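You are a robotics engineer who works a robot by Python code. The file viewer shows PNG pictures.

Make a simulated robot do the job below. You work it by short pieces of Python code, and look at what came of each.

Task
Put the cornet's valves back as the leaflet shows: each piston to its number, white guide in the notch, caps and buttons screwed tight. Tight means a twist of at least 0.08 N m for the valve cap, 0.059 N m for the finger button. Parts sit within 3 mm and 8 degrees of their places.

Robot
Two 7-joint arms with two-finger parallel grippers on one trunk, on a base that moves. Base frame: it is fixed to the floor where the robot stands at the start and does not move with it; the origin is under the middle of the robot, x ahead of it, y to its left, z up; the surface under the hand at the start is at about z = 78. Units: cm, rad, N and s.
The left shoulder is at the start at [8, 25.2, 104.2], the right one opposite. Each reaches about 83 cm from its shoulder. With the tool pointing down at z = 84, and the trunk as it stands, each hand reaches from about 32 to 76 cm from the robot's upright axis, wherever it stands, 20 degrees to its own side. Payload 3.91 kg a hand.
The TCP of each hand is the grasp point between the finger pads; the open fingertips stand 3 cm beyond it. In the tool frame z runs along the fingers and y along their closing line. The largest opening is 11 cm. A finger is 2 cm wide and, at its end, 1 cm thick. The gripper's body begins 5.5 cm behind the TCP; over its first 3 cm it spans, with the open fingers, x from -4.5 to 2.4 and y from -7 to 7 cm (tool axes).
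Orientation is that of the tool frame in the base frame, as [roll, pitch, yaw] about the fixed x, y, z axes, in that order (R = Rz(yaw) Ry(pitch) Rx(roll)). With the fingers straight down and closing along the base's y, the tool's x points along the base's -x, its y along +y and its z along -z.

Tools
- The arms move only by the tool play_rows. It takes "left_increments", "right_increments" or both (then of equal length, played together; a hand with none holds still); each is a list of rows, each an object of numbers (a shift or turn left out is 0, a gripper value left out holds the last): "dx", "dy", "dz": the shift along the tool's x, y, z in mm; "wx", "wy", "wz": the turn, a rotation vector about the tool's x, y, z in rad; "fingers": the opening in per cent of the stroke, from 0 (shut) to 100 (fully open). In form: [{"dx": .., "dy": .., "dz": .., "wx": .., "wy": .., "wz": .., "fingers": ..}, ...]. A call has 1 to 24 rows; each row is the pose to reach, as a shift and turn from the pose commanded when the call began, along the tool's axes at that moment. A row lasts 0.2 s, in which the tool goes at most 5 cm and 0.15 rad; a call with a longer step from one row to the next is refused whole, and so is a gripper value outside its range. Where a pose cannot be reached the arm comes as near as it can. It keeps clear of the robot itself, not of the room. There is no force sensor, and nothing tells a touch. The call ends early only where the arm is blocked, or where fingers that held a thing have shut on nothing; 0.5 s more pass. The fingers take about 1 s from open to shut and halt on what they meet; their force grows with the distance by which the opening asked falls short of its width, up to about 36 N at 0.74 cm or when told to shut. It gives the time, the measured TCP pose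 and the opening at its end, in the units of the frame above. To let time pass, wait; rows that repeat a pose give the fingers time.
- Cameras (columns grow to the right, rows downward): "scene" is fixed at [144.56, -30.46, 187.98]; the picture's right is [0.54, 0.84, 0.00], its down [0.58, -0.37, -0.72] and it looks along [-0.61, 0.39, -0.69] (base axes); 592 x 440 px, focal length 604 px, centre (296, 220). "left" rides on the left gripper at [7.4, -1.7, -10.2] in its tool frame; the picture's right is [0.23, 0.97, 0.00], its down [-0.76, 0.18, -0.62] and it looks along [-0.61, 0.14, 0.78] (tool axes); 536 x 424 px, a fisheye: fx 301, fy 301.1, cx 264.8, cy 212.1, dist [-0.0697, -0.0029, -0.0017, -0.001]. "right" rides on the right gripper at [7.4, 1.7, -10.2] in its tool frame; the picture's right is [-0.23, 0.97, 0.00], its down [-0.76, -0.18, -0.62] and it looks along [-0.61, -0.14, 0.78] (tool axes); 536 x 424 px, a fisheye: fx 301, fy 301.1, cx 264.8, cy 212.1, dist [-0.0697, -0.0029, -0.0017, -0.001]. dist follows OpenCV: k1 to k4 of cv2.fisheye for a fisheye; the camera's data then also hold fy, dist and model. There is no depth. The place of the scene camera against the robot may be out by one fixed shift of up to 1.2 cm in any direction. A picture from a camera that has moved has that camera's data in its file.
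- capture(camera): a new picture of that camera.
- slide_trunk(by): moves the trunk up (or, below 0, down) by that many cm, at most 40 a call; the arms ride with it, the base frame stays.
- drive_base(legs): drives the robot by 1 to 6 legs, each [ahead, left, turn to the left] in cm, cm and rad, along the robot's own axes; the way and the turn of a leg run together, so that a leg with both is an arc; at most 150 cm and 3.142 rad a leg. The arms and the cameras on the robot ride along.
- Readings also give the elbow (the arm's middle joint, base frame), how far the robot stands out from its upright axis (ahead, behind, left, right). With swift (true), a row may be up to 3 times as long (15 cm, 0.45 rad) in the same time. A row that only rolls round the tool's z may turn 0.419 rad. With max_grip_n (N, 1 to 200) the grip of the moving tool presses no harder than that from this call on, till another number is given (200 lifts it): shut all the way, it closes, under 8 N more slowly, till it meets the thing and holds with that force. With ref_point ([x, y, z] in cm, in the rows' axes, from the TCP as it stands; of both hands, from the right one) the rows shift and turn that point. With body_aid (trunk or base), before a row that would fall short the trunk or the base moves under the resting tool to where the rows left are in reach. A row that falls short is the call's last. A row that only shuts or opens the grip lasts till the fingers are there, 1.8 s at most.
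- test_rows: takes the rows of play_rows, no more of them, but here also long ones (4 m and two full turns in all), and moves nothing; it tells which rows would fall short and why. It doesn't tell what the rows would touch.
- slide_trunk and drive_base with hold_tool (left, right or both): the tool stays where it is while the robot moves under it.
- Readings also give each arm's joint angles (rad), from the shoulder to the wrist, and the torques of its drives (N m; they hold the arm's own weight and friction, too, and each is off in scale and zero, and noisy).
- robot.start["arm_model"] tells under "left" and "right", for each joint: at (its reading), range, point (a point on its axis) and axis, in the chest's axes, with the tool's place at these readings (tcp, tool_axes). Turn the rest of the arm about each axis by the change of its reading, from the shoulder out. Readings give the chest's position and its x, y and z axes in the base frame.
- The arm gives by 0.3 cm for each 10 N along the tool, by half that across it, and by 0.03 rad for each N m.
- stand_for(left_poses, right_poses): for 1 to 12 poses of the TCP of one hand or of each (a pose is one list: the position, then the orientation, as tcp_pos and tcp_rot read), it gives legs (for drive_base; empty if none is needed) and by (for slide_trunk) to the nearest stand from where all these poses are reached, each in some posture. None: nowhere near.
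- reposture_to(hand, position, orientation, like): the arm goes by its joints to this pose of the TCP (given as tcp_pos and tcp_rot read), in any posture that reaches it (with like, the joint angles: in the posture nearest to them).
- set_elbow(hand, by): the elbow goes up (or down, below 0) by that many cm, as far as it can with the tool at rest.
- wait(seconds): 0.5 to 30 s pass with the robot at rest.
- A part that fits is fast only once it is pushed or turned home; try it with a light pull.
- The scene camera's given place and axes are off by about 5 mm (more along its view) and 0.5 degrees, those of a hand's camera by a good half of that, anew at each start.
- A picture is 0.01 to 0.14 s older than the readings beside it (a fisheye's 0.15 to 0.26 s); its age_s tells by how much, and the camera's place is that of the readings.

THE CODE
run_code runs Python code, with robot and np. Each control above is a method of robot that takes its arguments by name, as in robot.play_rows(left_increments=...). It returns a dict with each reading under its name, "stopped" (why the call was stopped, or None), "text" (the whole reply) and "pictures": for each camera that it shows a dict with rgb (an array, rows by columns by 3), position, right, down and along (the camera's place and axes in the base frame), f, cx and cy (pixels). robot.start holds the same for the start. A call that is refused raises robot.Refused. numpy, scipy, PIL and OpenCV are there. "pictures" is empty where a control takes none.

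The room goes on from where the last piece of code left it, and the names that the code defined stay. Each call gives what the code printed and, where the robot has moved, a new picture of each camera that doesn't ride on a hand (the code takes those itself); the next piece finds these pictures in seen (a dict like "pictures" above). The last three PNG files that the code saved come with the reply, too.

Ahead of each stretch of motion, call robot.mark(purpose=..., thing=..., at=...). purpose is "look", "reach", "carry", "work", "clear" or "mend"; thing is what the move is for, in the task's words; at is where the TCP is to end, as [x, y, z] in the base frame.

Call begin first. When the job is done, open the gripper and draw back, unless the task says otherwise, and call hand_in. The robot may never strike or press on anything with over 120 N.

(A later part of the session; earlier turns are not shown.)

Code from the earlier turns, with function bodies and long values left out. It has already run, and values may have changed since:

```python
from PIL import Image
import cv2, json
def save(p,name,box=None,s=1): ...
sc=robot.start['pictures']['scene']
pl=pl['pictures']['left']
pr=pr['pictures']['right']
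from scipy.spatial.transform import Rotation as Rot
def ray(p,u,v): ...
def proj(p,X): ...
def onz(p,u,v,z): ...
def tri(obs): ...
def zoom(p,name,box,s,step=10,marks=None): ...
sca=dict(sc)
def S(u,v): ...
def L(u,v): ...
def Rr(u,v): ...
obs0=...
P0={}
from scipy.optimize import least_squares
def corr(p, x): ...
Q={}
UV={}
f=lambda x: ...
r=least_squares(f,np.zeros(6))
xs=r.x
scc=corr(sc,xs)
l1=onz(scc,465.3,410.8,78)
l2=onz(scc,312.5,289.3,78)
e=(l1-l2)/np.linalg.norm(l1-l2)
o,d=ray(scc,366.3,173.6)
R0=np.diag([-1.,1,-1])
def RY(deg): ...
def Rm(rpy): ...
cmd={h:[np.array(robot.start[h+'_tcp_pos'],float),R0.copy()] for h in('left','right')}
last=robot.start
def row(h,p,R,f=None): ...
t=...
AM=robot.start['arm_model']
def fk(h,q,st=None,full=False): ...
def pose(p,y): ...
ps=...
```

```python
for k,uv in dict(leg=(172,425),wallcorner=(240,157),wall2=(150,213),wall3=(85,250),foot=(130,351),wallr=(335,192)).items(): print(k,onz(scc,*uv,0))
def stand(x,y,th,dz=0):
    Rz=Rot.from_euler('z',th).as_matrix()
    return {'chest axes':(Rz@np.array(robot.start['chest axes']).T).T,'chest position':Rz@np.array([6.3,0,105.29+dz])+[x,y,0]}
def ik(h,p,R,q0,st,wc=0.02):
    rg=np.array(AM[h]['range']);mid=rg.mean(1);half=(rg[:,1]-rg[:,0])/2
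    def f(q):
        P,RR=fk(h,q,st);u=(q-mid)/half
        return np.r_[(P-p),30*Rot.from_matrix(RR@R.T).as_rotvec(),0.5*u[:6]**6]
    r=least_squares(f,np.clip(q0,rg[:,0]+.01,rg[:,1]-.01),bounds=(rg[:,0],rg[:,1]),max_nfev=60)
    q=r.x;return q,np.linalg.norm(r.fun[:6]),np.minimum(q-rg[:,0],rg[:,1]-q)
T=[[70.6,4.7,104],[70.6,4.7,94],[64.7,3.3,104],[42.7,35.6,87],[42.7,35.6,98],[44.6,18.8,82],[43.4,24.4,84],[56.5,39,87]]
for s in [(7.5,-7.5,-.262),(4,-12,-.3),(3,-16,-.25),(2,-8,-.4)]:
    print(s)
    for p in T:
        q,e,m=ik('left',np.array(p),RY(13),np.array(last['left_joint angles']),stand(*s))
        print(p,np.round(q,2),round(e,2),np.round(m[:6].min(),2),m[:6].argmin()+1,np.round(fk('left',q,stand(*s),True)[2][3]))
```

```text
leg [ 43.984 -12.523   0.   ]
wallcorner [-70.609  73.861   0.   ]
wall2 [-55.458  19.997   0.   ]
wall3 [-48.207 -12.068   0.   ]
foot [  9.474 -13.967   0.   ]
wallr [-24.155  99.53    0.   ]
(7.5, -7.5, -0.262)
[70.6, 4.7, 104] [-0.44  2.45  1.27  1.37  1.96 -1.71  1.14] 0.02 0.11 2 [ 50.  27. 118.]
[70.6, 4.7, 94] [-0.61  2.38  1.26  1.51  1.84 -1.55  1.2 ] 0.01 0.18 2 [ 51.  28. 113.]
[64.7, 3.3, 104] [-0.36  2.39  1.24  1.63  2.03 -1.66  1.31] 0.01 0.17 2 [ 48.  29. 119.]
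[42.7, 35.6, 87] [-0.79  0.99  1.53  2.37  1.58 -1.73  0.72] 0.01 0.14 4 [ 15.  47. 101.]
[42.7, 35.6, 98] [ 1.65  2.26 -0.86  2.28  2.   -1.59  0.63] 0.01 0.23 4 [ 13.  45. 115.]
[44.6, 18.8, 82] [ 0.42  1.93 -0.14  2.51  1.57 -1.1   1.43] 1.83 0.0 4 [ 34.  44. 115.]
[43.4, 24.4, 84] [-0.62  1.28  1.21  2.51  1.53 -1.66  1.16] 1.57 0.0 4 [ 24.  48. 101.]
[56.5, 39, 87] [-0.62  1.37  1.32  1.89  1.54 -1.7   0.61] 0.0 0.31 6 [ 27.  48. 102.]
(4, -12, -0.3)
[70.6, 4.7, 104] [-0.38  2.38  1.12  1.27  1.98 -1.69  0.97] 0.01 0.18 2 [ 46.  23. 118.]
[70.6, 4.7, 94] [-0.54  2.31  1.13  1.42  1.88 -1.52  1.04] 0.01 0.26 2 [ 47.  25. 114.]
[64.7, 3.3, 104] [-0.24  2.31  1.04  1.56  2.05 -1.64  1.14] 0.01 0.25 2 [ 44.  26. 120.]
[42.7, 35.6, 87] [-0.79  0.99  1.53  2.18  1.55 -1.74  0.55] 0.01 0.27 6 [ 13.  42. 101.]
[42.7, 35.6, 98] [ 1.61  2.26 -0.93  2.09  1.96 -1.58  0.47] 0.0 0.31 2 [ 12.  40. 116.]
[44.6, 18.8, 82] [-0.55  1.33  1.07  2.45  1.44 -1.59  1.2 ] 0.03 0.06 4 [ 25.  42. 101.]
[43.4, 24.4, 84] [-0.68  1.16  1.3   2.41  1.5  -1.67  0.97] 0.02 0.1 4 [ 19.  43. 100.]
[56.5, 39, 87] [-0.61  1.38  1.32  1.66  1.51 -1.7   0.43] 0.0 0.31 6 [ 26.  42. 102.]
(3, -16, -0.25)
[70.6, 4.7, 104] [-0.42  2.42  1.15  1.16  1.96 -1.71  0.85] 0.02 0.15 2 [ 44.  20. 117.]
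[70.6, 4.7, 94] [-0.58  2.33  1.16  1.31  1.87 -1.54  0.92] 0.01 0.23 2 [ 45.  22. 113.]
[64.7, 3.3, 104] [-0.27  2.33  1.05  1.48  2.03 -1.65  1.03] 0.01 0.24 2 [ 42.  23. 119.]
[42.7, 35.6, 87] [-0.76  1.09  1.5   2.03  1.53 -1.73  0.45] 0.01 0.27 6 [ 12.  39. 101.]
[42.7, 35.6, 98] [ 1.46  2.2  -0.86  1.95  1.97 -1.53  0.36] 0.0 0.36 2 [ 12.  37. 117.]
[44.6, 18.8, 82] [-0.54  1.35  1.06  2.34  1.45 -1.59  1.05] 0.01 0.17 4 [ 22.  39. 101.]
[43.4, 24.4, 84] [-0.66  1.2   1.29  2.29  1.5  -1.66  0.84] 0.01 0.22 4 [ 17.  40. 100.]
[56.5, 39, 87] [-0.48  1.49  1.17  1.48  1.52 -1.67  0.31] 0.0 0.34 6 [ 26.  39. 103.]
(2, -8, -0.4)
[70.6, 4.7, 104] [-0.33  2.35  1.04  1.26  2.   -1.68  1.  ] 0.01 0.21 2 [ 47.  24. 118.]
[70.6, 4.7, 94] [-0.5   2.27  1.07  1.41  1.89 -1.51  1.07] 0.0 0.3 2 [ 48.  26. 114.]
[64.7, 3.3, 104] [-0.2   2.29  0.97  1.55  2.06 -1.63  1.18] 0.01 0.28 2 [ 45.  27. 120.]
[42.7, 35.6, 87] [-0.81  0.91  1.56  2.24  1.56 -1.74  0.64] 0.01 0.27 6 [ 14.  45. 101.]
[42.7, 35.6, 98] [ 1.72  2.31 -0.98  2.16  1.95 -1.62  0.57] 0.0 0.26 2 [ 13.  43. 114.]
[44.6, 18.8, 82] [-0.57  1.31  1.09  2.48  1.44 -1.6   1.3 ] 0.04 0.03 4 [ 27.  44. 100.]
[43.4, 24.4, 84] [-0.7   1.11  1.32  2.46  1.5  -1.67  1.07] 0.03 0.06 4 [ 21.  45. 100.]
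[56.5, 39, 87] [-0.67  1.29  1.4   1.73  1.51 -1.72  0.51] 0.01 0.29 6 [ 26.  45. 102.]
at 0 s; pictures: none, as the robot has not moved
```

```python
for s in [(3,-20,-.22),(2,-18,-.28)]:
    print(s)
    for p in T:
        q,e,m=ik('left',np.array(p),RY(13),np.array(last['left_joint angles']),stand(*s))
        print(p,np.round(q,2),round(e,2),np.round(m[:6].min(),2),m[:6].argmin()+1,np.round(fk('left',q,stand(*s),True)[2][3]))
def ortho(p,c,half,n,e1=(0,-1,0),e2=(-1,0,0),interp=cv2.INTER_CUBIC):
    if np.isscalar(half):half=(half,half)
    nx=n;ny=int(round(n*half[1]/half[0]))
    a,b=np.meshgrid(np.linspace(-half[0],half[0],nx),np.linspace(-half[1],half[1],ny))
    X=np.array(c,float)+a.reshape(-1,1)*np.array(e1,float)+b.reshape(-1,1)*np.array(e2,float)
    uv=proj(p,X).reshape(ny,nx,2).astype(np.float32)
    return cv2.remap(p['rgb'],uv[...,0],uv[...,1],interp)
o=[]
for p in (scc,pr):
    a=ortho(p,(0,0,0),100,600).copy();cv2.circle(a,(300,300),99,(255,255,0));cv2.circle(a,(360,291),99,(0,255,255));o.append(a)
Image.fromarray(np.hstack(o)).save('a.png')
```

```text
(3, -20, -0.22)
[70.6, 4.7, 104] [-0.41  2.41  1.12  1.11  1.96 -1.71  0.76] 0.02 0.16 2 [ 43.  18. 117.]
[70.6, 4.7, 94] [-0.57  2.32  1.13  1.27  1.88 -1.54  0.83] 0.01 0.25 2 [ 44.  20. 113.]
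[64.7, 3.3, 104] [-0.24  2.31  0.99  1.45  2.04 -1.64  0.94] 0.01 0.26 2 [ 40.  21. 119.]
[42.7, 35.6, 87] [-0.75  1.13  1.49  1.9   1.52 -1.73  0.33] 0.01 0.28 6 [ 12.  36. 101.]
[42.7, 35.6, 98] [ 1.37  2.18 -0.85  1.82  1.98 -1.51  0.24] 0.0 0.39 2 [ 12.  33. 118.]
[44.6, 18.8, 82] [-0.56  1.32  1.1   2.27  1.46 -1.59  0.91] 0.01 0.25 4 [ 19.  36. 101.]
[43.4, 24.4, 84] [-0.66  1.2   1.3   2.19  1.49 -1.66  0.71] 0.0 0.32 4 [ 15.  36. 100.]
[56.5, 39, 87] [-0.3   1.55  0.95  1.33  1.54 -1.64  0.19] 0.0 0.37 6 [ 26.  35. 104.]
(2, -18, -0.28)
[70.6, 4.7, 104] [-0.37  2.37  1.05  1.14  1.99 -1.7   0.79] 0.01 0.19 2 [ 43.  18. 118.]
[70.6, 4.7, 94] [-0.52  2.28  1.07  1.29  1.89 -1.52  0.86] 0.0 0.28 2 [ 44.  21. 114.]
[64.7, 3.3, 104] [-0.19  2.28  0.93  1.47  2.05 -1.63  0.96] 0.01 0.28 2 [ 40.  22. 120.]
[42.7, 35.6, 87] [-0.77  1.06  1.52  1.95  1.52 -1.73  0.37] 0.01 0.27 6 [ 12.  37. 101.]
[42.7, 35.6, 98] [ 1.48  2.22 -0.92  1.87  1.96 -1.53  0.28] 0.0 0.35 2 [ 12.  35. 117.]
[44.6, 18.8, 82] [-0.59  1.27  1.14  2.3   1.45 -1.61  0.96] 0.01 0.22 4 [ 20.  37. 100.]
[43.4, 24.4, 84] [-0.69  1.15  1.33  2.23  1.49 -1.67  0.75] 0.0 0.28 4 [ 15.  37. 100.]
[56.5, 39, 87] [-0.5   1.47  1.2   1.39  1.5  -1.67  0.23] 0.0 0.33 6 [ 26.  36. 103.]
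at 0 s; pictures: a.png
```

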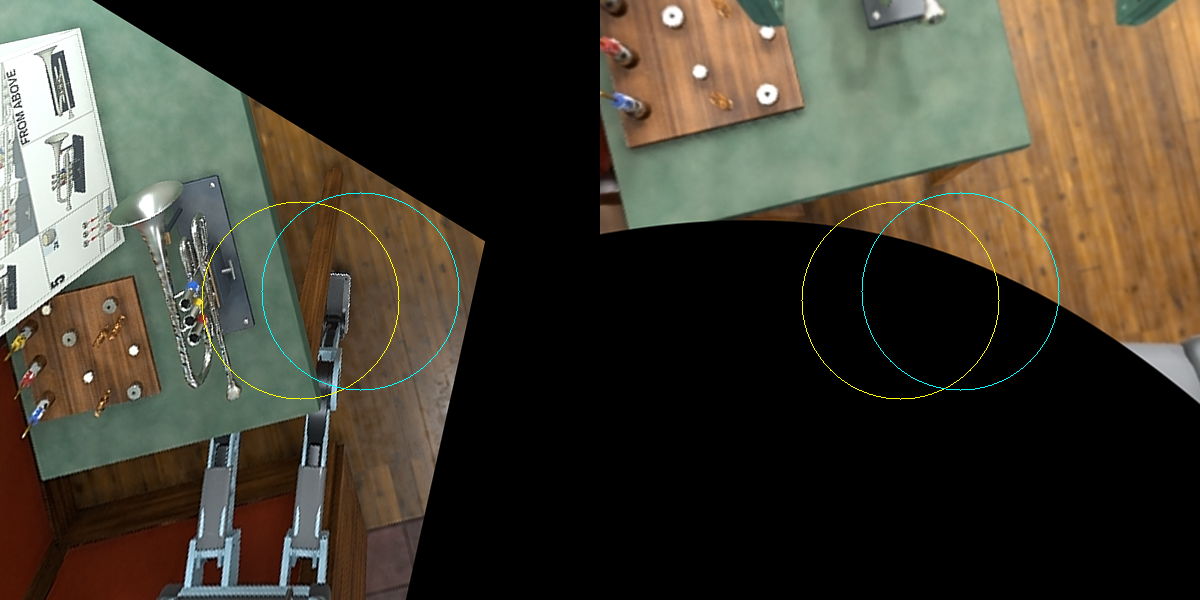

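```python
robot.mark(purpose='reach',thing='valve springs',at=[54.8,14.8,119.5])
last=robot.drive_base(legs=[[5.3,-18.5,-0.25]])
print(last['text'])
PICS={}
def cap(h,name=None,n=4):
    ps=[robot.capture(camera=h)['pictures'][h] for i in range(n)]
    p=dict(ps[-1]);p['rgb']=np.round(np.mean([q['rgb'] for q in ps],0)).astype(np.uint8);p['hand']=h
    p['st']={k:v for k,v in last.items() if k not in('pictures','text')}
    sp=np.ptp([q['position'] for q in ps],axis=0)
    if sp.max()>0.011:print('cam moved',sp)
    if name:PICS[name]=p
    return p
a=cap('left','L1');b=cap('right','R1')
PICS['L0']=pl;PICS['R0']=pr;pl['hand']='left';pr['hand']='right'
save(np.hstack([a['rgb'],b['rgb']]),'c.png',None,1.6)
for k in Q:print(k,proj(a,Q[k]),proj(b,Q[k]))
```

```text
clock: 2.6
left_tcp_pos: [54.82, 14.8, 119.55]
left_tcp_rot: [3.141, 0.001, 2.891]
left_finger_gap: 10.99
left_joint angles: [0.457, 2.293, 0.483, 1.429, 2.279, -1.901, 0.211]
left_joint torques: [9.09, 10.13, 5.18, -3.68, -0.09, 0.03, -0.12]
left_elbow: [28.24, 25.29, 126.9]
right_tcp_pos: [38.5, -27.17, 120.21]
right_tcp_rot: [3.141, 0.002, 2.892]
right_finger_gap: 10.99
right_joint angles: [2.779, 0.117, -1.206, 1.44, -0.946, 2.011, -1.557]
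right_joint torques: [14.48, 4.46, 5.4, -0.97, -0.12, 0.01, 0.0]
right_elbow: [29.93, -52.91, 124.74]
trunk travel left (down, up): [-30.3, 21.1]
robot x, y, heading: [2.76, -18.57, -0.252]
stands out: [46.4, 31.5, 56.8, 33.4]
chest position: [9.28, -20.45, 105.24]
chest axes: [[0.8085, -0.2064, -0.5511], [0.2475, 0.9689, 0.0003], [0.5339, -0.1366, 0.8344]]
capA [286.949   2.202] [479.679  23.259]
capB [359.584  62.135] [519.311  59.066]
btnA [340.399  21.295] [504.993  32.527]
btnB [287.71   46.246] [489.352  57.315]
btnC [379.434  94.168] [530.566  77.614]
blueTip [401.575   4.024] [531.412  19.885]
redTip [409.289  45.562] [541.169  46.077]
yelTip [414.005  85.64 ] [548.806  70.967]
c1 [185.112 141.782] [480.203 148.83 ]
c2 [192.661 158.901] [483.548 160.343]
c3 [199.386 175.287] [486.001 171.33 ]
bd1 [258.94   -3.699] [461.219  18.958]
sprA [324.384  -2.732] [498.403  18.533]
sprB [324.224  66.634] [511.848  69.154]
at 3 s; pictures: scene, c.png
```

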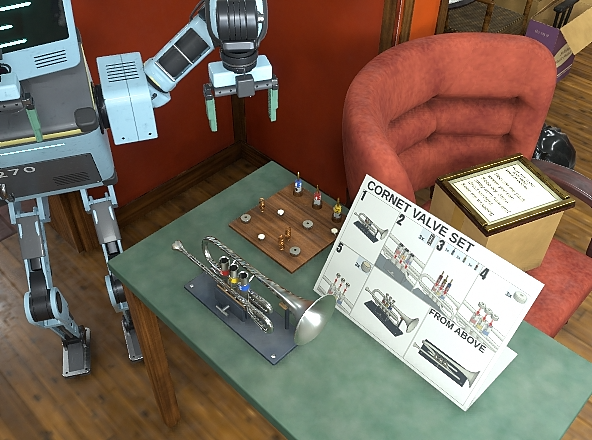

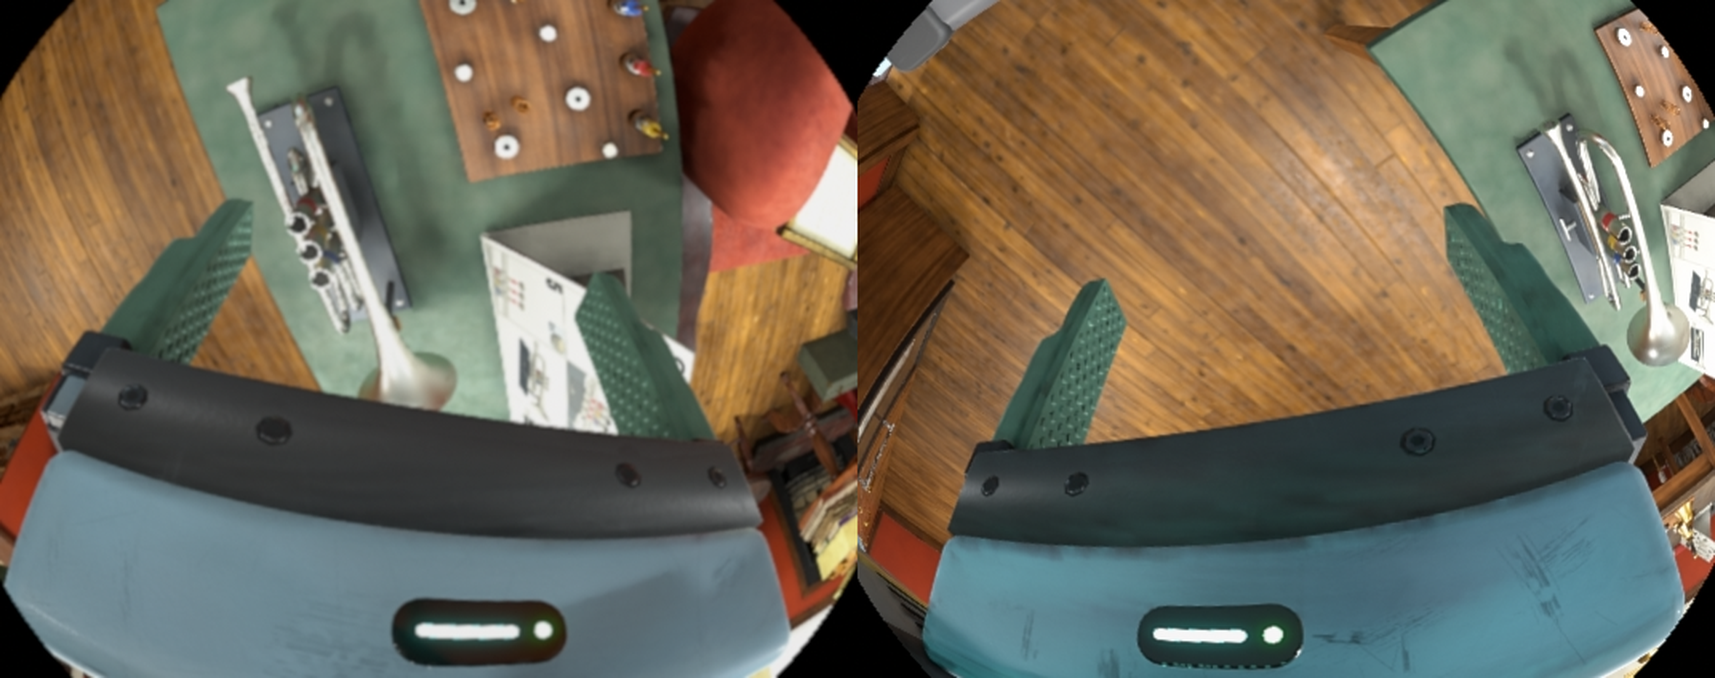

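```python
for h in('left','right'): cmd[h]=[np.array(last[h+'_tcp_pos'],float),RY(np.degrees(-0.25))]
MT={}
for h,p in(('left',pl),('right',pr)):
    Rt=Rm(robot.start[h+'_tcp_rot']);MT[h]=(Rt.T@(p['position']-robot.start[h+'_tcp_pos']),Rt.T@np.stack([p['right'],p['down'],p['along']],1))
print(MT)
def camat(h,P,R):
    q=dict(pl);q['position']=np.array(P)+R@MT[h][0];q['right'],q['down'],q['along']=(R@MT[h][1]).T;return q
c2=np.array([67.6,4.05,91.3]);ex=np.array([np.cos(.23),np.sin(.23),0]);ey=np.array([-np.sin(.23),np.cos(.23),0])
pts=np.array([c2+a*ex+[0,0,z] for a in(-5,5) for z in(-4,9)])
res=[]
C=c2-18*ey-3*ex+[0,0,6]
for az in range(20,130,15):
  for pit in range(0,70,10):
    for ro in range(-120,121,20):
        z=np.array([np.cos(np.radians(az))*np.cos(np.radians(pit)),np.sin(np.radians(az))*np.cos(np.radians(pit)),-np.sin(np.radians(pit))])
        y=np.cross([0,0,1],z);y/=np.linalg.norm(y);R=np.stack([np.cross(y,z),y,z],1)@Rot.from_euler('z',ro,degrees=True).as_matrix()
        if (np.cross(y,z))[2]<0:R=R@np.diag([-1,-1,1])
        P=C-R@MT['right'][0];uv=proj(camat('right',P,R),pts)
        if uv[:,1].min()<8 or uv[:,0].min()<10 or uv[:,0].max()>525 or np.hypot(*(uv-[265,212]).T).max()>295:continue
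        if not((uv[:,0].max()<190 and uv[:,1].max()<260)or(uv[:,0].min()>340 and uv[:,1].max()<215)or uv[:,1].max()<140):continue
        q,e,m=ik('right',P,R,np.array(last['right_joint angles']),last)
        tip=P+3*R[:,2]
        print(az,pit,ro,'uv',uv.mean(0).round(),'tip',((tip-c2)@ex).round(1),((tip-c2)@ey).round(1),tip[2].round(1),'e',round(e,2),'m',m.min().round(2),q.round(2),'rot',round(Rot.from_matrix(cmd['right'][1].T@R).magnitude(),2))
        res.append(((az,pit,ro),P,R))
```

```text
{'left': (array([  7.321,  -1.812, -10.179]), array([[ 0.228, -0.761, -0.608],
       [ 0.974,  0.178,  0.142],
       [-0.   , -0.624,  0.781]])), 'right': (array([  7.391,   1.749, -10.381]), array([[-0.225, -0.761, -0.608],
       [ 0.974, -0.177, -0.14 ],
       [-0.001, -0.624,  0.781]]))}
at 3 s; pictures: none, as the robot has not moved
```

```python
for h,p in(('left',PICS['L1']),('right',PICS['R1'])):
    Rt=Rm(last[h+'_tcp_rot']);print(Rt.T@(p['position']-last[h+'_tcp_pos']),Rt.T@np.stack([p['right'],p['down'],p['along']],1))
pts=np.array([c2+a*ex+[0,0,z] for a in(-4.5,4.5) for z in(-2,6)])
res={}
C=c2-18*ey-3*ex+[0,0,6]
for az in range(20,130,15):
  for pit in range(-10,60,10):
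    for ro in range(-120,121,20):
        z=np.array([np.cos(np.radians(az))*np.cos(np.radians(pit)),np.sin(np.radians(az))*np.cos(np.radians(pit)),-np.sin(np.radians(pit))])
        y=np.cross(z,[0,0,1]);y/=np.linalg.norm(y);R=np.stack([np.cross(y,z),y,z],1)@Rot.from_euler('z',ro,degrees=True).as_matrix()
        P=C-R@MT['right'][0];uv=proj(camat('right',P,R),pts)
        if uv[:,1].min()<5 or uv[:,0].min()<10 or uv[:,0].max()>525 or np.hypot(*(uv-[265,212]).T).max()>295:continue
        if not((uv[:,0].max()<210 and uv[:,1].max()<260)or(uv[:,0].min()>310 and uv[:,1].max()<225)or uv[:,1].max()<150):continue
        q,e,m=ik('right',P,R,np.array(last['right_joint angles']),last)
        tip=P+3*R[:,2]
        print(az,pit,ro,'uv',uv.mean(0).round(),'tip',((tip-c2)@ex).round(1),((tip-c2)@ey).round(1),tip[2].round(1),'e',round(e,2),'m',m.min().round(2),q.round(2),'rot',round(Rot.from_matrix(cmd['right'][1].T@R).magnitude(),2))
        res[(az,pit,ro)]=(P,R)
```

```text
[  7.461  -1.493 -10.338] [[ 0.227 -0.762 -0.606]
 [ 0.974  0.178  0.141]
 [-0.    -0.622  0.783]]
[  7.141   1.988 -10.193] [[-0.228 -0.763 -0.605]
 [ 0.974 -0.179 -0.143]
 [ 0.001 -0.622  0.783]]
50 30 40 uv [ 99. 182.] tip 0.8 -7.5 86.7 e 0.02 m 0.11 [ 2.01 -0.29 -1.57  0.9  -1.84  0.47  0.86] rot 2.77
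65 -10 -20 uv [108. 129.] tip 6.6 -7.2 92.2 e 4.1 m 0.0 [ 1.87 -0.4  -1.57  0.43  0.37  0.59 -2.51] rot 2.12
65 -10 100 uv [419. 131.] tip -0.7 -3.7 102.6 e 6.95 m 0.0 [ 2.2  -0.4  -1.71  0.58 -2.86 -0.47 -3.  ] rot 2.91
65 0 -20 uv [112.  84.] tip 6.0 -8.0 89.8 e 2.84 m 0.0 [ 1.89 -0.4  -1.57  0.4   0.09  0.55 -2.25] rot 2.0
65 0 120 uv [409. 100.] tip 0.9 -4.1 102.5 e 0.02 m 0.0 [ 2.22 -0.3  -1.76  0.82 -2.59 -0.31 -3.  ] rot 2.64
65 30 40 uv [117. 107.] tip -2.0 -6.9 86.7 e 0.01 m 0.16 [ 2.01 -0.24 -1.55  0.9  -1.3   0.53  0.21] rot 2.55
65 40 60 uv [110. 145.] tip -3.2 -6.5 87.0 e 0.02 m 0.11 [ 2.08 -0.29 -1.56  0.87 -1.39  0.71  0.71] rot 2.84
80 -10 80 uv [379.  95.] tip -4.8 -3.0 100.1 e 0.01 m 0.16 [ 1.98 -0.24 -1.55  0.86  0.25  0.59 -0.57] rot 2.98
80 0 -20 uv [185.  75.] tip 3.1 -6.0 89.8 e 4.29 m 0.0 [ 1.9  -0.4  -1.57  0.37 -0.02  0.81 -2.15] rot 1.87
80 40 80 uv [132. 112.] tip -5.8 -5.3 89.0 e 0.03 m 0.09 [ 2.13 -0.31 -1.56  0.79 -1.05  0.85  0.64] rot 2.92
80 50 80 uv [ 87. 130.] tip -6.5 -6.8 87.3 e 0.05 m 0.04 [ 2.15 -0.36 -1.56  0.72 -1.16  1.    0.71] rot 2.91
95 0 -20 uv [261.  78.] tip -0.2 -4.9 89.8 e 5.94 m 0.0 [ 1.91 -0.4  -1.57  0.35 -0.09  1.05 -2.11] rot 1.75
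95 0 0 uv [282.  76.] tip -2.8 -4.5 89.9 e 3.81 m 0.0 [ 1.9  -0.4  -1.57  0.37 -0.09  1.07 -1.77] rot 1.91
95 50 -120 uv [445. 107.] tip 5.7 -8.9 88.5 e 12.13 m 0.0 [ 2.07 -0.4  -1.23  0.55 -1.46  1.13 -3.  ] rot 1.09
110 -10 -120 uv [135.  78.] tip 2.7 -4.4 101.8 e 16.78 m 0.0 [ 1.73 -0.4  -0.54  0.84 -1.32  1.16 -3.  ] rot 1.99
110 0 0 uv [357.  68.] tip -6.3 -4.9 89.9 e 5.5 m 0.0 [ 1.91 -0.4  -1.57  0.34 -0.14  1.32 -1.75] rot 1.79
110 40 -100 uv [404. 108.] tip 3.3 -7.2 88.4 e 12.84 m 0.0 [ 2.02 -0.4  -1.16  0.49 -1.27  1.24 -3.  ] rot 1.15
110 50 -100 uv [449. 122.] tip 3.5 -8.9 86.8 e 12.74 m 0.0 [ 2.07 -0.4  -1.29  0.48 -1.28  1.25 -3.  ] rot 1.03
125 -10 -120 uv [121. 152.] tip -1.0 -3.4 101.8 e 18.45 m 0.0 [ 1.73 -0.4  -0.54  0.82 -1.18  1.37 -3.  ] rot 2.11
125 -10 0 uv [438. 115.] tip -10.0 -5.2 92.3 e 7.41 m 0.0 [ 1.89 -0.4  -1.57  0.34 -0.02  1.57 -1.74] rot 1.85
125 0 -20 uv [407. 116.] tip -7.2 -5.2 89.8 e 9.57 m 0.0 [ 1.93 -0.4  -1.57  0.33 -0.18  1.51 -2.09] rot 1.6
125 30 -80 uv [390. 142.] tip -0.3 -6.0 88.0 e 13.73 m 0.0 [ 2.05 -0.4  -1.41  0.39 -0.78  1.38 -3.  ] rot 1.23
125 30 -60 uv [423. 102.] tip -1.2 -7.6 86.1 e 12.79 m 0.0 [ 2.05 -0.4  -1.57  0.35 -0.62  1.4  -2.74] rot 1.1
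125 40 -80 uv [431. 139.] tip 0.4 -7.7 86.4 e 13.59 m 0.0 [ 2.08 -0.4  -1.46  0.4  -0.88  1.37 -3.  ] rot 1.1
at 3 s; pictures: none, as the robot has not moved
```

```python
MT['left']=(np.array([7.4,-1.7,-10.2]),MT['left'][1]);MT['right']=(np.array([7.4,1.7,-10.2]),MT['right'][1])
res={}
for va in (75,85,95):
 C=c2-23*np.array([np.cos(np.radians(va)),np.sin(np.radians(va)),0])+[0,0,6]
 for az in (va-15,va):
  for pit in (30,40,50):
    for ro in (-160,180):
        z=np.array([np.cos(np.radians(az))*np.cos(np.radians(pit)),np.sin(np.radians(az))*np.cos(np.radians(pit)),-np.sin(np.radians(pit))])
        y=np.cross(z,[0,0,1]);y/=np.linalg.norm(y);R=np.stack([np.cross(y,z),y,z],1)@Rot.from_euler('z',ro,degrees=True).as_matrix()
        P=C-R@MT['right'][0];uv=proj(camat('right',P,R),pts)
        q,e,m=ik('right',P,R,np.array(last['right_joint angles']),last)
        tips=[P+3*R[:,2]+s*6*R[:,1]-c2 for s in(-1,1)]+[P+R@[-4.5,s*7,-5.5]-c2 for s in(-1,1)]
        print(va,az,pit,ro,'uv',uv.min(0).round(),uv.max(0).round(),'tip',[(round(t@ex),round(t@ey),round(t[2])) for t in tips],'e',round(e,2),'m',m.min().round(2),q.round(2),'rot',round(Rot.from_matrix(cmd['right'][1].T@R).magnitude(),2))
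        res[(va,az,pit,ro)]=(P,R)
```

```text
75 60 30 -160 uv [327.  -3.] [460. 133.] tip [(6, -17, 3), (-1, -8, 7), (4, -23, 11), (-4, -12, 15)] e 2.58 m 0.0 [ 2.1  -0.19 -1.36  0.93 -1.57  0.68 -3.  ] rot 1.38
75 60 30 180 uv [309.  37.] [428. 158.] tip [(5, -15, 6), (-4, -6, 6), (2, -19, 14), (-8, -9, 14)] e 4.2 m 0.0 [ 2.27 -0.14 -1.64  1.12 -1.57  0.47 -3.  ] rot 1.62
75 60 40 -160 uv [354.  39.] [482. 181.] tip [(5, -18, 1), (-1, -8, 4), (4, -22, 9), (-3, -11, 13)] e 2.92 m 0.0 [ 2.13 -0.24 -1.38  0.85 -1.57  0.83 -3.  ] rot 1.27
75 60 40 180 uv [320.  84.] [437. 210.] tip [(5, -15, 3), (-4, -6, 3), (3, -18, 12), (-7, -8, 12)] e 5.17 m 0.0 [ 2.28 -0.19 -1.64  1.07 -1.57  0.64 -3.  ] rot 1.53
75 60 50 -160 uv [380.  83.] [503. 229.] tip [(4, -18, -1), (-2, -8, 1), (4, -22, 8), (-3, -10, 11)] e 3.47 m 0.0 [ 2.16 -0.3  -1.41  0.76 -1.57  0.97 -3.  ] rot 1.16
75 60 50 180 uv [331. 131.] [446. 261.] tip [(4, -15, 1), (-4, -7, 1), (4, -17, 10), (-6, -8, 10)] e 6.19 m 0.0 [ 2.27 -0.23 -1.63  1.03 -1.57  0.81 -3.  ] rot 1.45
75 75 30 -160 uv [262.  29.] [396. 168.] tip [(4, -13, 3), (-5, -6, 7), (4, -19, 11), (-7, -11, 15)] e 7.06 m 0.0 [ 2.09 -0.14 -1.35  1.12 -1.57  0.71 -3.  ] rot 1.56
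75 75 30 180 uv [235.  50.] [354. 173.] tip [(3, -11, 6), (-8, -5, 6), (2, -16, 14), (-11, -9, 14)] e 8.6 m 0.0 [ 2.31 -0.1  -1.69  1.3  -1.57  0.39 -3.  ] rot 1.81
75 75 40 -160 uv [289.  74.] [420. 215.] tip [(4, -14, 1), (-5, -6, 4), (4, -18, 9), (-6, -9, 13)] e 7.11 m 0.0 [ 2.12 -0.19 -1.38  1.05 -1.57  0.85 -3.  ] rot 1.46
75 75 40 180 uv [246.  99.] [363. 224.] tip [(3, -11, 3), (-8, -5, 3), (2, -14, 12), (-10, -8, 12)] e 9.31 m 0.0 [ 2.31 -0.14 -1.69  1.27 -1.57  0.56 -3.  ] rot 1.74
75 75 50 -160 uv [314. 120.] [441. 262.] tip [(3, -14, -1), (-5, -6, 1), (4, -18, 8), (-6, -8, 11)] e 7.32 m 0.0 [ 2.15 -0.23 -1.43  0.99 -1.57  0.97 -3.  ] rot 1.37
75 75 50 180 uv [257. 150.] [372. 275.] tip [(3, -11, 1), (-8, -6, 1), (3, -14, 10), (-10, -7, 10)] e 10.08 m 0.0 [ 2.31 -0.18 -1.69  1.24 -1.57  0.72 -3.  ] rot 1.68
85 70 30 -160 uv [322.  -1.] [461. 135.] tip [(8, -16, 3), (0, -8, 7), (8, -22, 11), (-2, -13, 15)] e 8.06 m 0.0 [ 2.11 -0.18 -1.37  0.98 -1.57  0.67 -3.  ] rot 1.5
85 70 30 180 uv [304.  40.] [430. 159.] tip [(8, -13, 6), (-2, -7, 6), (6, -18, 14), (-6, -11, 14)] e 9.4 m 0.0 [ 2.29 -0.13 -1.7   1.16 -1.57  0.39 -3.  ] rot 1.75
85 70 40 -160 uv [349.  41.] [484. 183.] tip [(8, -16, 1), (0, -8, 4), (8, -21, 9), (-1, -11, 13)] e 8.28 m 0.0 [ 2.14 -0.22 -1.4   0.92 -1.57  0.8  -3.  ] rot 1.39
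85 70 40 180 uv [315.  86.] [439. 211.] tip [(7, -14, 3), (-3, -7, 3), (6, -17, 12), (-5, -10, 12)] e 10.23 m 0.0 [ 2.3  -0.17 -1.7   1.13 -1.57  0.55 -3.  ] rot 1.67
85 70 50 -160 uv [374.  85.] [505. 231.] tip [(7, -17, -1), (0, -9, 1), (8, -21, 8), (-1, -10, 11)] e 8.65 m 0.0 [ 2.16 -0.26 -1.45  0.86 -1.57  0.93 -3.  ] rot 1.3
85 70 50 180 uv [325. 134.] [448. 262.] tip [(7, -14, 1), (-3, -8, 1), (7, -16, 10), (-5, -9, 10)] e 11.12 m 0.0 [ 2.3  -0.21 -1.71  1.1  -1.57  0.71 -3.  ] rot 1.6
85 85 30 -160 uv [256.  31.] [398. 171.] tip [(6, -12, 3), (-4, -7, 7), (7, -18, 11), (-5, -12, 15)] e 12.42 m 0.0 [ 2.09 -0.13 -1.36  1.16 -1.57  0.72 -3.  ] rot 1.68
85 85 30 180 uv [229.  53.] [356. 174.] tip [(5, -10, 6), (-7, -6, 6), (4, -15, 14), (-9, -11, 14)] e 13.68 m 0.0 [ 2.35 -0.09 -1.79  1.34 -1.57  0.26 -3.  ] rot 1.95
85 85 40 -160 uv [283.  75.] [422. 217.] tip [(6, -13, 1), (-4, -7, 4), (7, -17, 9), (-4, -10, 13)] e 12.38 m 0.0 [ 2.13 -0.17 -1.41  1.11 -1.57  0.83 -3.  ] rot 1.6
85 85 40 180 uv [241. 102.] [365. 224.] tip [(5, -10, 3), (-7, -6, 3), (5, -14, 12), (-9, -10, 12)] e 14.25 m 0.0 [ 2.36 -0.13 -1.79  1.33 -1.57  0.42 -3.  ] rot 1.89
85 85 50 -160 uv [309. 122.] [443. 264.] tip [(6, -14, -1), (-4, -7, 1), (7, -17, 8), (-4, -9, 11)] e 12.48 m 0.0 [ 2.16 -0.2  -1.47  1.07 -1.57  0.93 -3.  ] rot 1.52
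85 85 50 180 uv [252. 153.] [374. 275.] tip [(5, -11, 1), (-7, -7, 1), (5, -13, 10), (-8, -9, 10)] e 14.88 m 0.0 [ 2.37 -0.16 -1.8   1.31 -1.57  0.57 -3.  ] rot 1.83
95 80 30 -160 uv [317.   1.] [462. 137.] tip [(11, -14, 3), (1, -8, 7), (11, -20, 11), (0, -13, 15)] e 13.45 m 0.0 [ 2.11 -0.18 -1.38  1.01 -1.57  0.66 -3.  ] rot 1.62
95 80 30 180 uv [300.  43.] [431. 160.] tip [(10, -12, 6), (-1, -7, 6), (9, -17, 14), (-4, -11, 14)] e 14.49 m 0.0 [ 2.33 -0.14 -1.78  1.19 -1.57  0.28 -3.  ] rot 1.88
95 80 40 -160 uv [344.  43.] [484. 185.] tip [(11, -15, 1), (1, -8, 4), (11, -19, 9), (1, -11, 13)] e 13.57 m 0.0 [ 2.14 -0.21 -1.43  0.97 -1.57  0.77 -3.  ] rot 1.53
95 80 40 180 uv [311.  90.] [439. 211.] tip [(10, -12, 3), (-1, -7, 3), (9, -16, 12), (-4, -10, 12)] e 15.18 m 0.0 [ 2.34 -0.17 -1.79  1.18 -1.57  0.43 -3.  ] rot 1.81
95 80 50 -160 uv [370.  87.] [505. 233.] tip [(10, -16, -1), (1, -8, 1), (12, -19, 8), (1, -10, 11)] e 13.82 m 0.0 [ 2.17 -0.25 -1.49  0.93 -1.57  0.88 -3.  ] rot 1.45
95 80 50 180 uv [321. 137.] [448. 263.] tip [(9, -13, 1), (-2, -8, 1), (10, -15, 10), (-3, -10, 10)] e 15.93 m 0.0 [ 2.35 -0.21 -1.81  1.16 -1.57  0.57 -3.  ] rot 1.76
95 95 30 -160 uv [252.  34.] [398. 173.] tip [(8, -11, 3), (-3, -7, 7), (10, -16, 11), (-3, -12, 15)] e 17.73 m 0.0 [ 2.1  -0.14 -1.37  1.19 -1.57  0.72 -3.  ] rot 1.81
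95 95 30 180 uv [225.  56.] [356. 174.] tip [(7, -9, 6), (-5, -7, 6), (7, -14, 14), (-7, -12, 14)] e 18.61 m 0.0 [ 2.42 -0.11 -1.93  1.37 -1.57  0.08 -3.  ] rot 2.09
95 95 40 -160 uv [279.  78.] [422. 219.] tip [(8, -11, 1), (-3, -7, 4), (10, -16, 9), (-2, -11, 13)] e 17.62 m 0.0 [ 2.14 -0.16 -1.44  1.15 -1.57  0.8  -3.  ] rot 1.74
95 95 40 180 uv [237. 105.] [366. 225.] tip [(6, -9, 3), (-5, -7, 3), (7, -13, 12), (-7, -11, 12)] e 19.01 m 0.0 [ 2.45 -0.15 -1.95  1.36 -1.57  0.21 -3.  ] rot 2.04
95 95 50 -160 uv [304. 124.] [443. 266.] tip [(8, -12, -1), (-3, -8, 1), (10, -15, 8), (-2, -10, 11)] e 17.61 m 0.0 [ 2.19 -0.19 -1.52  1.12 -1.57  0.87 -3.  ] rot 1.68
95 95 50 180 uv [248. 156.] [374. 276.] tip [(6, -10, 1), (-6, -8, 1), (7, -12, 10), (-7, -10, 10)] e 19.47 m 0.0 [ 2.47 -0.18 -1.98  1.35 -1.57  0.34 -3.  ] rot 1.99
at 3 s; pictures: none, as the robot has not moved
```

```python
from scipy.spatial.transform import Slerp
def plan(h,wps,R1=None,f0=None,f1=None,v=20,w=0.65,rad=4,acc=30,rspan=(0,1),fspan=(0,1),vend=None):
    p0,Rc=cmd[h];R1=Rc if R1 is None else R1
    W=[np.array(p0,float)]+[np.array(x,float) for x in wps]
    D=[W[0]]
    for i in range(1,len(W)-1):
        a,b,c=W[i-1],W[i],W[i+1];la=np.linalg.norm(b-a);lc=np.linalg.norm(c-b)
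        rr=rad if np.isscalar(rad) else rad[i-1]
        A=b+(a-b)/la*min(rr,la*(0.95 if i==1 else .5));Cc=b+(c-b)/lc*min(rr,lc*(0.95 if i==len(W)-2 else .5))
        D+=list(np.linspace(D[-1],A,60)[1:])
        D+=[(1-t)**2*A+2*t*(1-t)*b+t*t*Cc for t in np.linspace(0,1,40)[1:]]
    D+=list(np.linspace(D[-1],W[-1],100)[1:]);D=np.array(D)
    ds=np.linalg.norm(np.diff(D,axis=0),axis=1)+1e-9;s=np.r_[0,np.cumsum(ds)];u=s/s[-1]
    ang=Rot.from_matrix(Rc.T@R1).as_rotvec();ur=np.clip((u-rspan[0])/(rspan[1]-rspan[0]),0,1)
    sm=(s[1:]+s[:-1])/2
    vv=np.minimum(v,np.minimum(np.sqrt(2*acc*sm),np.sqrt(2*acc*(s[-1]-sm))))
    dt=np.maximum(ds/vv,np.diff(ur)*np.linalg.norm(ang)/w);t=np.r_[0,np.cumsum(dt)]
    n=max(1,int(np.ceil(t[-1]/0.2)));out=[]
    for k in range(1,n+1):
        tk=t[-1]*k/n;p=np.array([np.interp(tk,t,D[:,j]) for j in range(3)]);R=Rc@Rot.from_rotvec(ang*np.interp(tk,t,ur)).as_matrix()
        f=None
        if f1 is not None:
            uk=np.interp(tk,t,u)
            if f0 is None: f=f1 if uk>=fspan[0] else None
            else: f=f0+(f1-f0)*np.clip((uk-fspan[0])/(fspan[1]-fspan[0]),0,1)
        out.append((p,R,f))
    return out
LOG=[]
def yawof(R): return np.degrees(np.arctan2(-R[1,0],-R[0,0]))
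def play(h,steps,quiet=False,**kw):
    global last
    for i in range(0,len(steps),24):
        ch=steps[i:i+24]
        last=robot.play_rows(**{h+'_increments':[row(h,*s) for s in ch]},**kw)
        cmd[h]=[np.array(ch[-1][0],float),ch[-1][1]]
        LOG.append((h,cmd[h][0].copy(),cmd[h][1].copy(),{k:v for k,v in last.items() if k!='pictures'}))
        if last['stopped'] or 'short' in last['text']:
            print(last['text']);raise RuntimeError('stopped: '+str(last['stopped']))
    if not quiet: stat(h)
def stat(h):
    print('t',last['clock'],'cmd',cmd[h][0].round(2),round(yawof(cmd[h][1]),1),'err',(np.array(last[h+'_tcp_pos'])-cmd[h][0]).round(2),'rot',Rot.from_matrix(Rm(last[h+'_tcp_rot'])@cmd[h][1].T).as_rotvec().round(3),'gap',last[h+'_finger_gap'],'\n  q',last[h+'_joint angles'],'tq',last[h+'_joint torques'])
def test(h,steps):
    idx=np.unique(np.round(np.linspace(0,len(steps)-1,min(24,len(steps)))).astype(int))
    print(robot.test_rows(**{h+'_increments':[row(h,*steps[i]) for i in idx]})['text'])
def G(cm): return cm/11*100
az,pit,ro=65,30,40
z=np.array([np.cos(np.radians(az))*np.cos(np.radians(pit)),np.sin(np.radians(az))*np.cos(np.radians(pit)),-np.sin(np.radians(pit))])
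y=np.cross(z,[0,0,1]);y/=np.linalg.norm(y);Robs=np.stack([np.cross(y,z),y,z],1)@Rot.from_euler('z',ro,degrees=True).as_matrix()
C=c2-18.5*ey-2*ex+[0,0,6.5];Pobs=C-Robs@MT['right'][0]
print(Pobs,proj(camat('right',Pobs,Robs),[c2+a*ex+[0,0,z] for a in(-4.5,4.5) for z in(-3,0,8)]))
for nm,t in dict(tip=[0,0,3],b1=[-4.5,7,-5.5],b2=[-4.5,-7,-5.5],b3=[2.4,7,-5.5],b4=[2.4,-7,-5.5]).items():
    d=Pobs+Robs@t-c2;print(nm,round(d@ex,1),round(d@ey,1),round(d[2]+91.3,1))
st=plan('right',[Pobs+[-6,-8,8],Pobs],Robs,f1=G(1.3),w=0.72,rspan=(0,.92),rad=8)
print(len(st));test('right',st)
print('leadpipe mouth',tri([(scc,*S(85,428)),(pr,*Rr(85,607)),(pl,*L(95,452))]),'T handle',tri([(scc,*S(310,752)),(PICS['R1'],(1568-858)/1.6,230/1.6)]))
```

```text
[67.145 -5.926 88.737] [[167.526 200.251]
 [128.408 195.009]
 [ 17.325 180.007]
 [198.656  76.813]
 [162.894  63.484]
 [ 59.52   34.977]]
tip -1.1 -7.6 87.2
b1 -6.2 -18.0 84.6
b2 -11.8 -7.8 92.4
b3 -1.1 -18.7 89.2
b4 -6.7 -8.5 97.0
21
every row is in reach
leadpipe mouth (array([51.14 , -2.291, 86.797]), [array([-0.1, -0.6]), array([-0.9,  1.3]), array([ 0.9, -0.7])]) T handle (array([68.515,  0.026, 80.342]), [array([ 0.4, -0.4]), array([-0.5,  0.1])])
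at 3 s; pictures: scene
```

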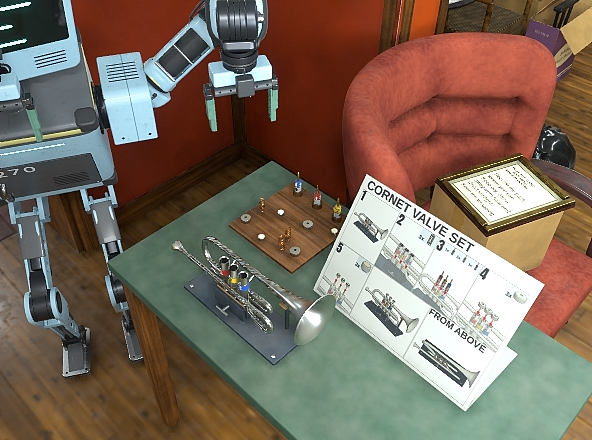

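```python
robot.mark(purpose='look',thing='valve casings and their notches',at=Pobs.round(1).tolist())
play('right',st)
b=cap('right','R2');print(b['position'],camat('right',*cmd['right'])['position'],last['chest position'])
save(b,'a.png',None,2)
Image.fromarray(ortho(b,c2,(6,5),1200,ex,(0,0,-1))).save('b.png')
```

```text
t 7.1 cmd [67.15 -5.93 88.74] -174.2 err [ 0.07 -0.09  0.42] rot [-0.001 -0.001  0.003] gap 1.27 
  q [2.075, -0.264, -1.648, 0.826, -1.052, 0.511, 0.068] tq [20.81, -0.56, 5.7, 1.84, -0.02, -0.78, -0.02]
[ 69.9  -14.5   98.32] [ 69.87  -14.419  97.8  ] [9.26, -20.45, 105.28]
at 7 s; pictures: scene, a.png, b.png
```

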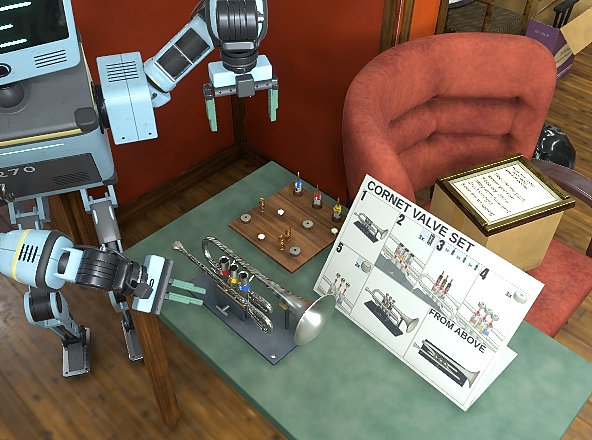

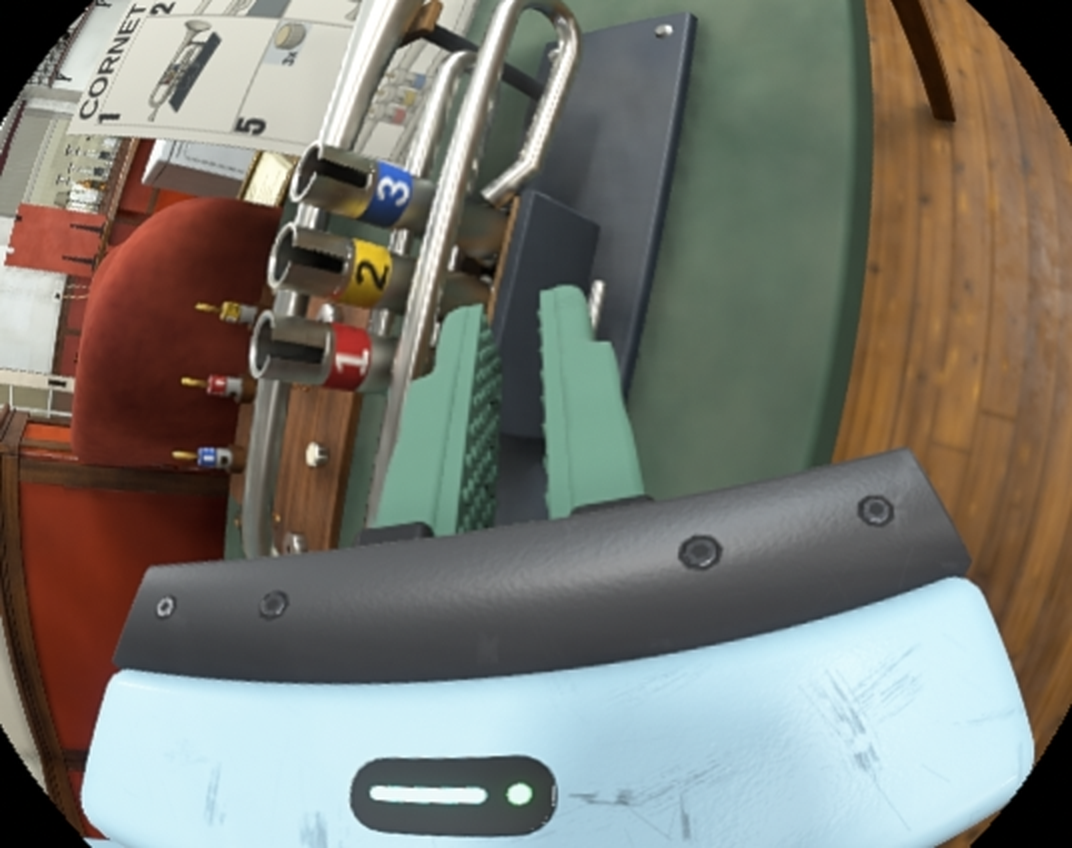

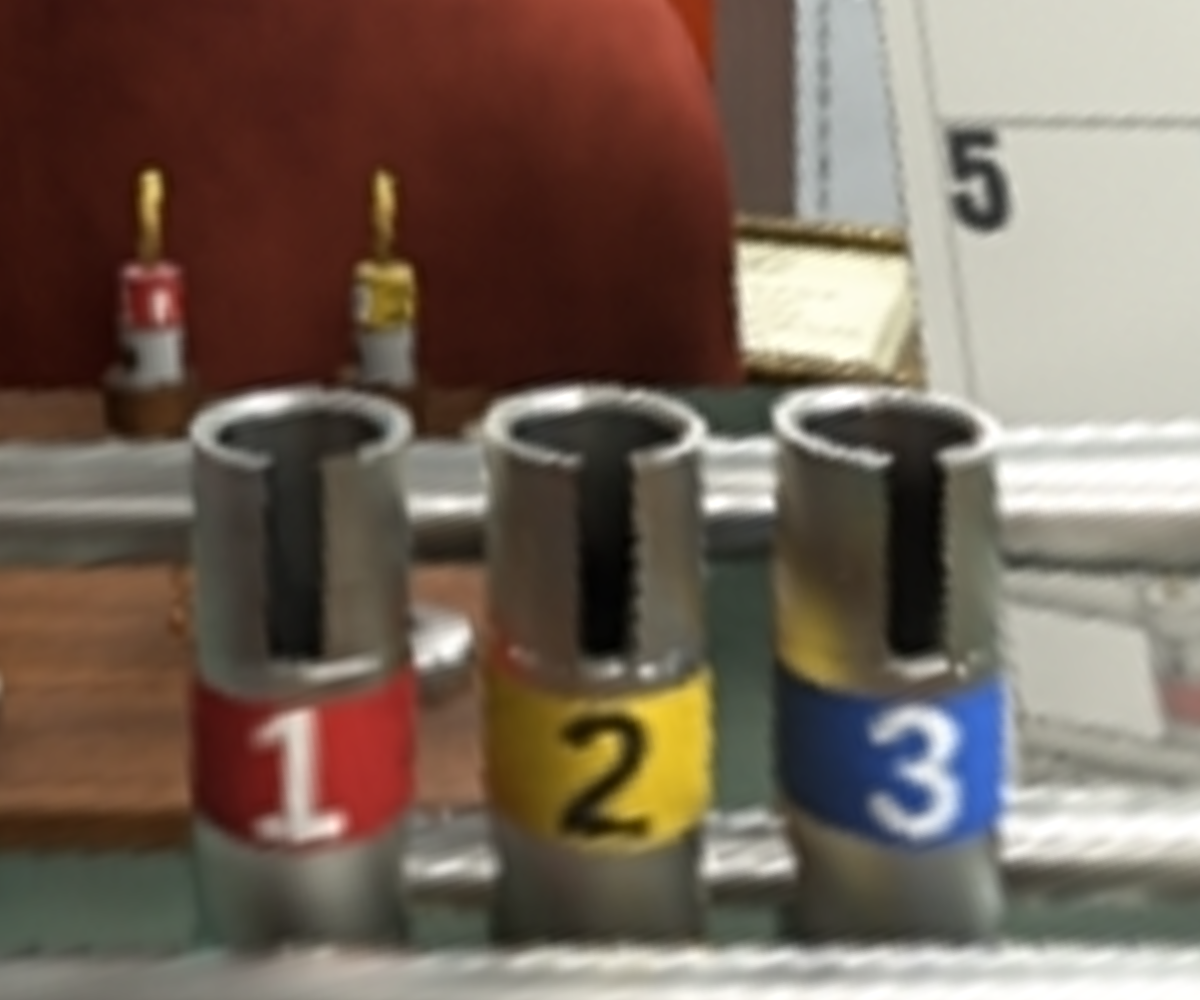

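```python
a=PICS['L1']
zoom(a,'a.png',(270,0,430,115),7)
print(tri([(a,491/1.6,119/1.6),(pl,*L(603,583))]))
def tcp_from_cam(p):
    h=p['hand'];Rc=np.stack([p['right'],p['down'],p['along']],1);R=Rc@MT[h][1].T
    U,_,Vt=np.linalg.svd(R);R=U@Vt
    return p['position']-R@MT[h][0],R
a2=cap('left');print(a2['position'],a['position'],last['left_tcp_pos'])
st=plan('left',[[57.6,21.6,104],[57.6,21.6,91]],RY(-30),f1=G(3.6),rad=8,rspan=(0,.8))
test('left',st+[(np.array([57.6,21.6,84]),RY(-30),None),(np.array([57.6,21.6,100]),RY(-30),None),(np.array([70.6,4.7,103]),RY(13),None),(np.array([70.6,4.7,94]),RY(13),None)])
robot.mark(purpose='reach',thing='valve spring',at=[57.6,21.6,84])
play('left',st)
def look(name,quiet=False):
    a=cap('left','L'+name);b=cap('right','R'+name);P,R=tcp_from_cam(a);a['cmd']=(cmd['left'][0].copy(),cmd['left'][1].copy())
    if not quiet:print('camTCP-cmd',(P-cmd['left'][0]).round(2),Rot.from_matrix(R@cmd['left'][1].T).as_rotvec().round(4),'obs',b['position'],b['along'])
    return a,b
a,b=look('3');save(a,'b.png',None,2)
```

```text
(array([57.42 , 21.813, 82.458]), [array([0.7, 1.4]), array([-0.3, -1.3])])
[ 47.19  15.2  129.88] [ 47.21  15.2  129.88] [54.81, 14.8, 119.56]
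every row is in reach
t 9.5 cmd [57.6 21.6 91. ] -30.0 err [ 0.15  0.14 -0.04] rot [0.001 0.002 0.002] gap 3.63 
  q [0.37, 1.78, 0.211, 1.785, 1.768, -1.522, -0.019] tq [9.57, 14.12, 7.57, -0.53, -0.14, 0.0, -0.09]
camTCP-cmd [0.22 0.23 0.11] [0.002 0.002 0.001] obs [ 69.89 -14.5   98.33] [-0.245  0.654 -0.715]
at 10 s; pictures: scene, a.png, b.png
```

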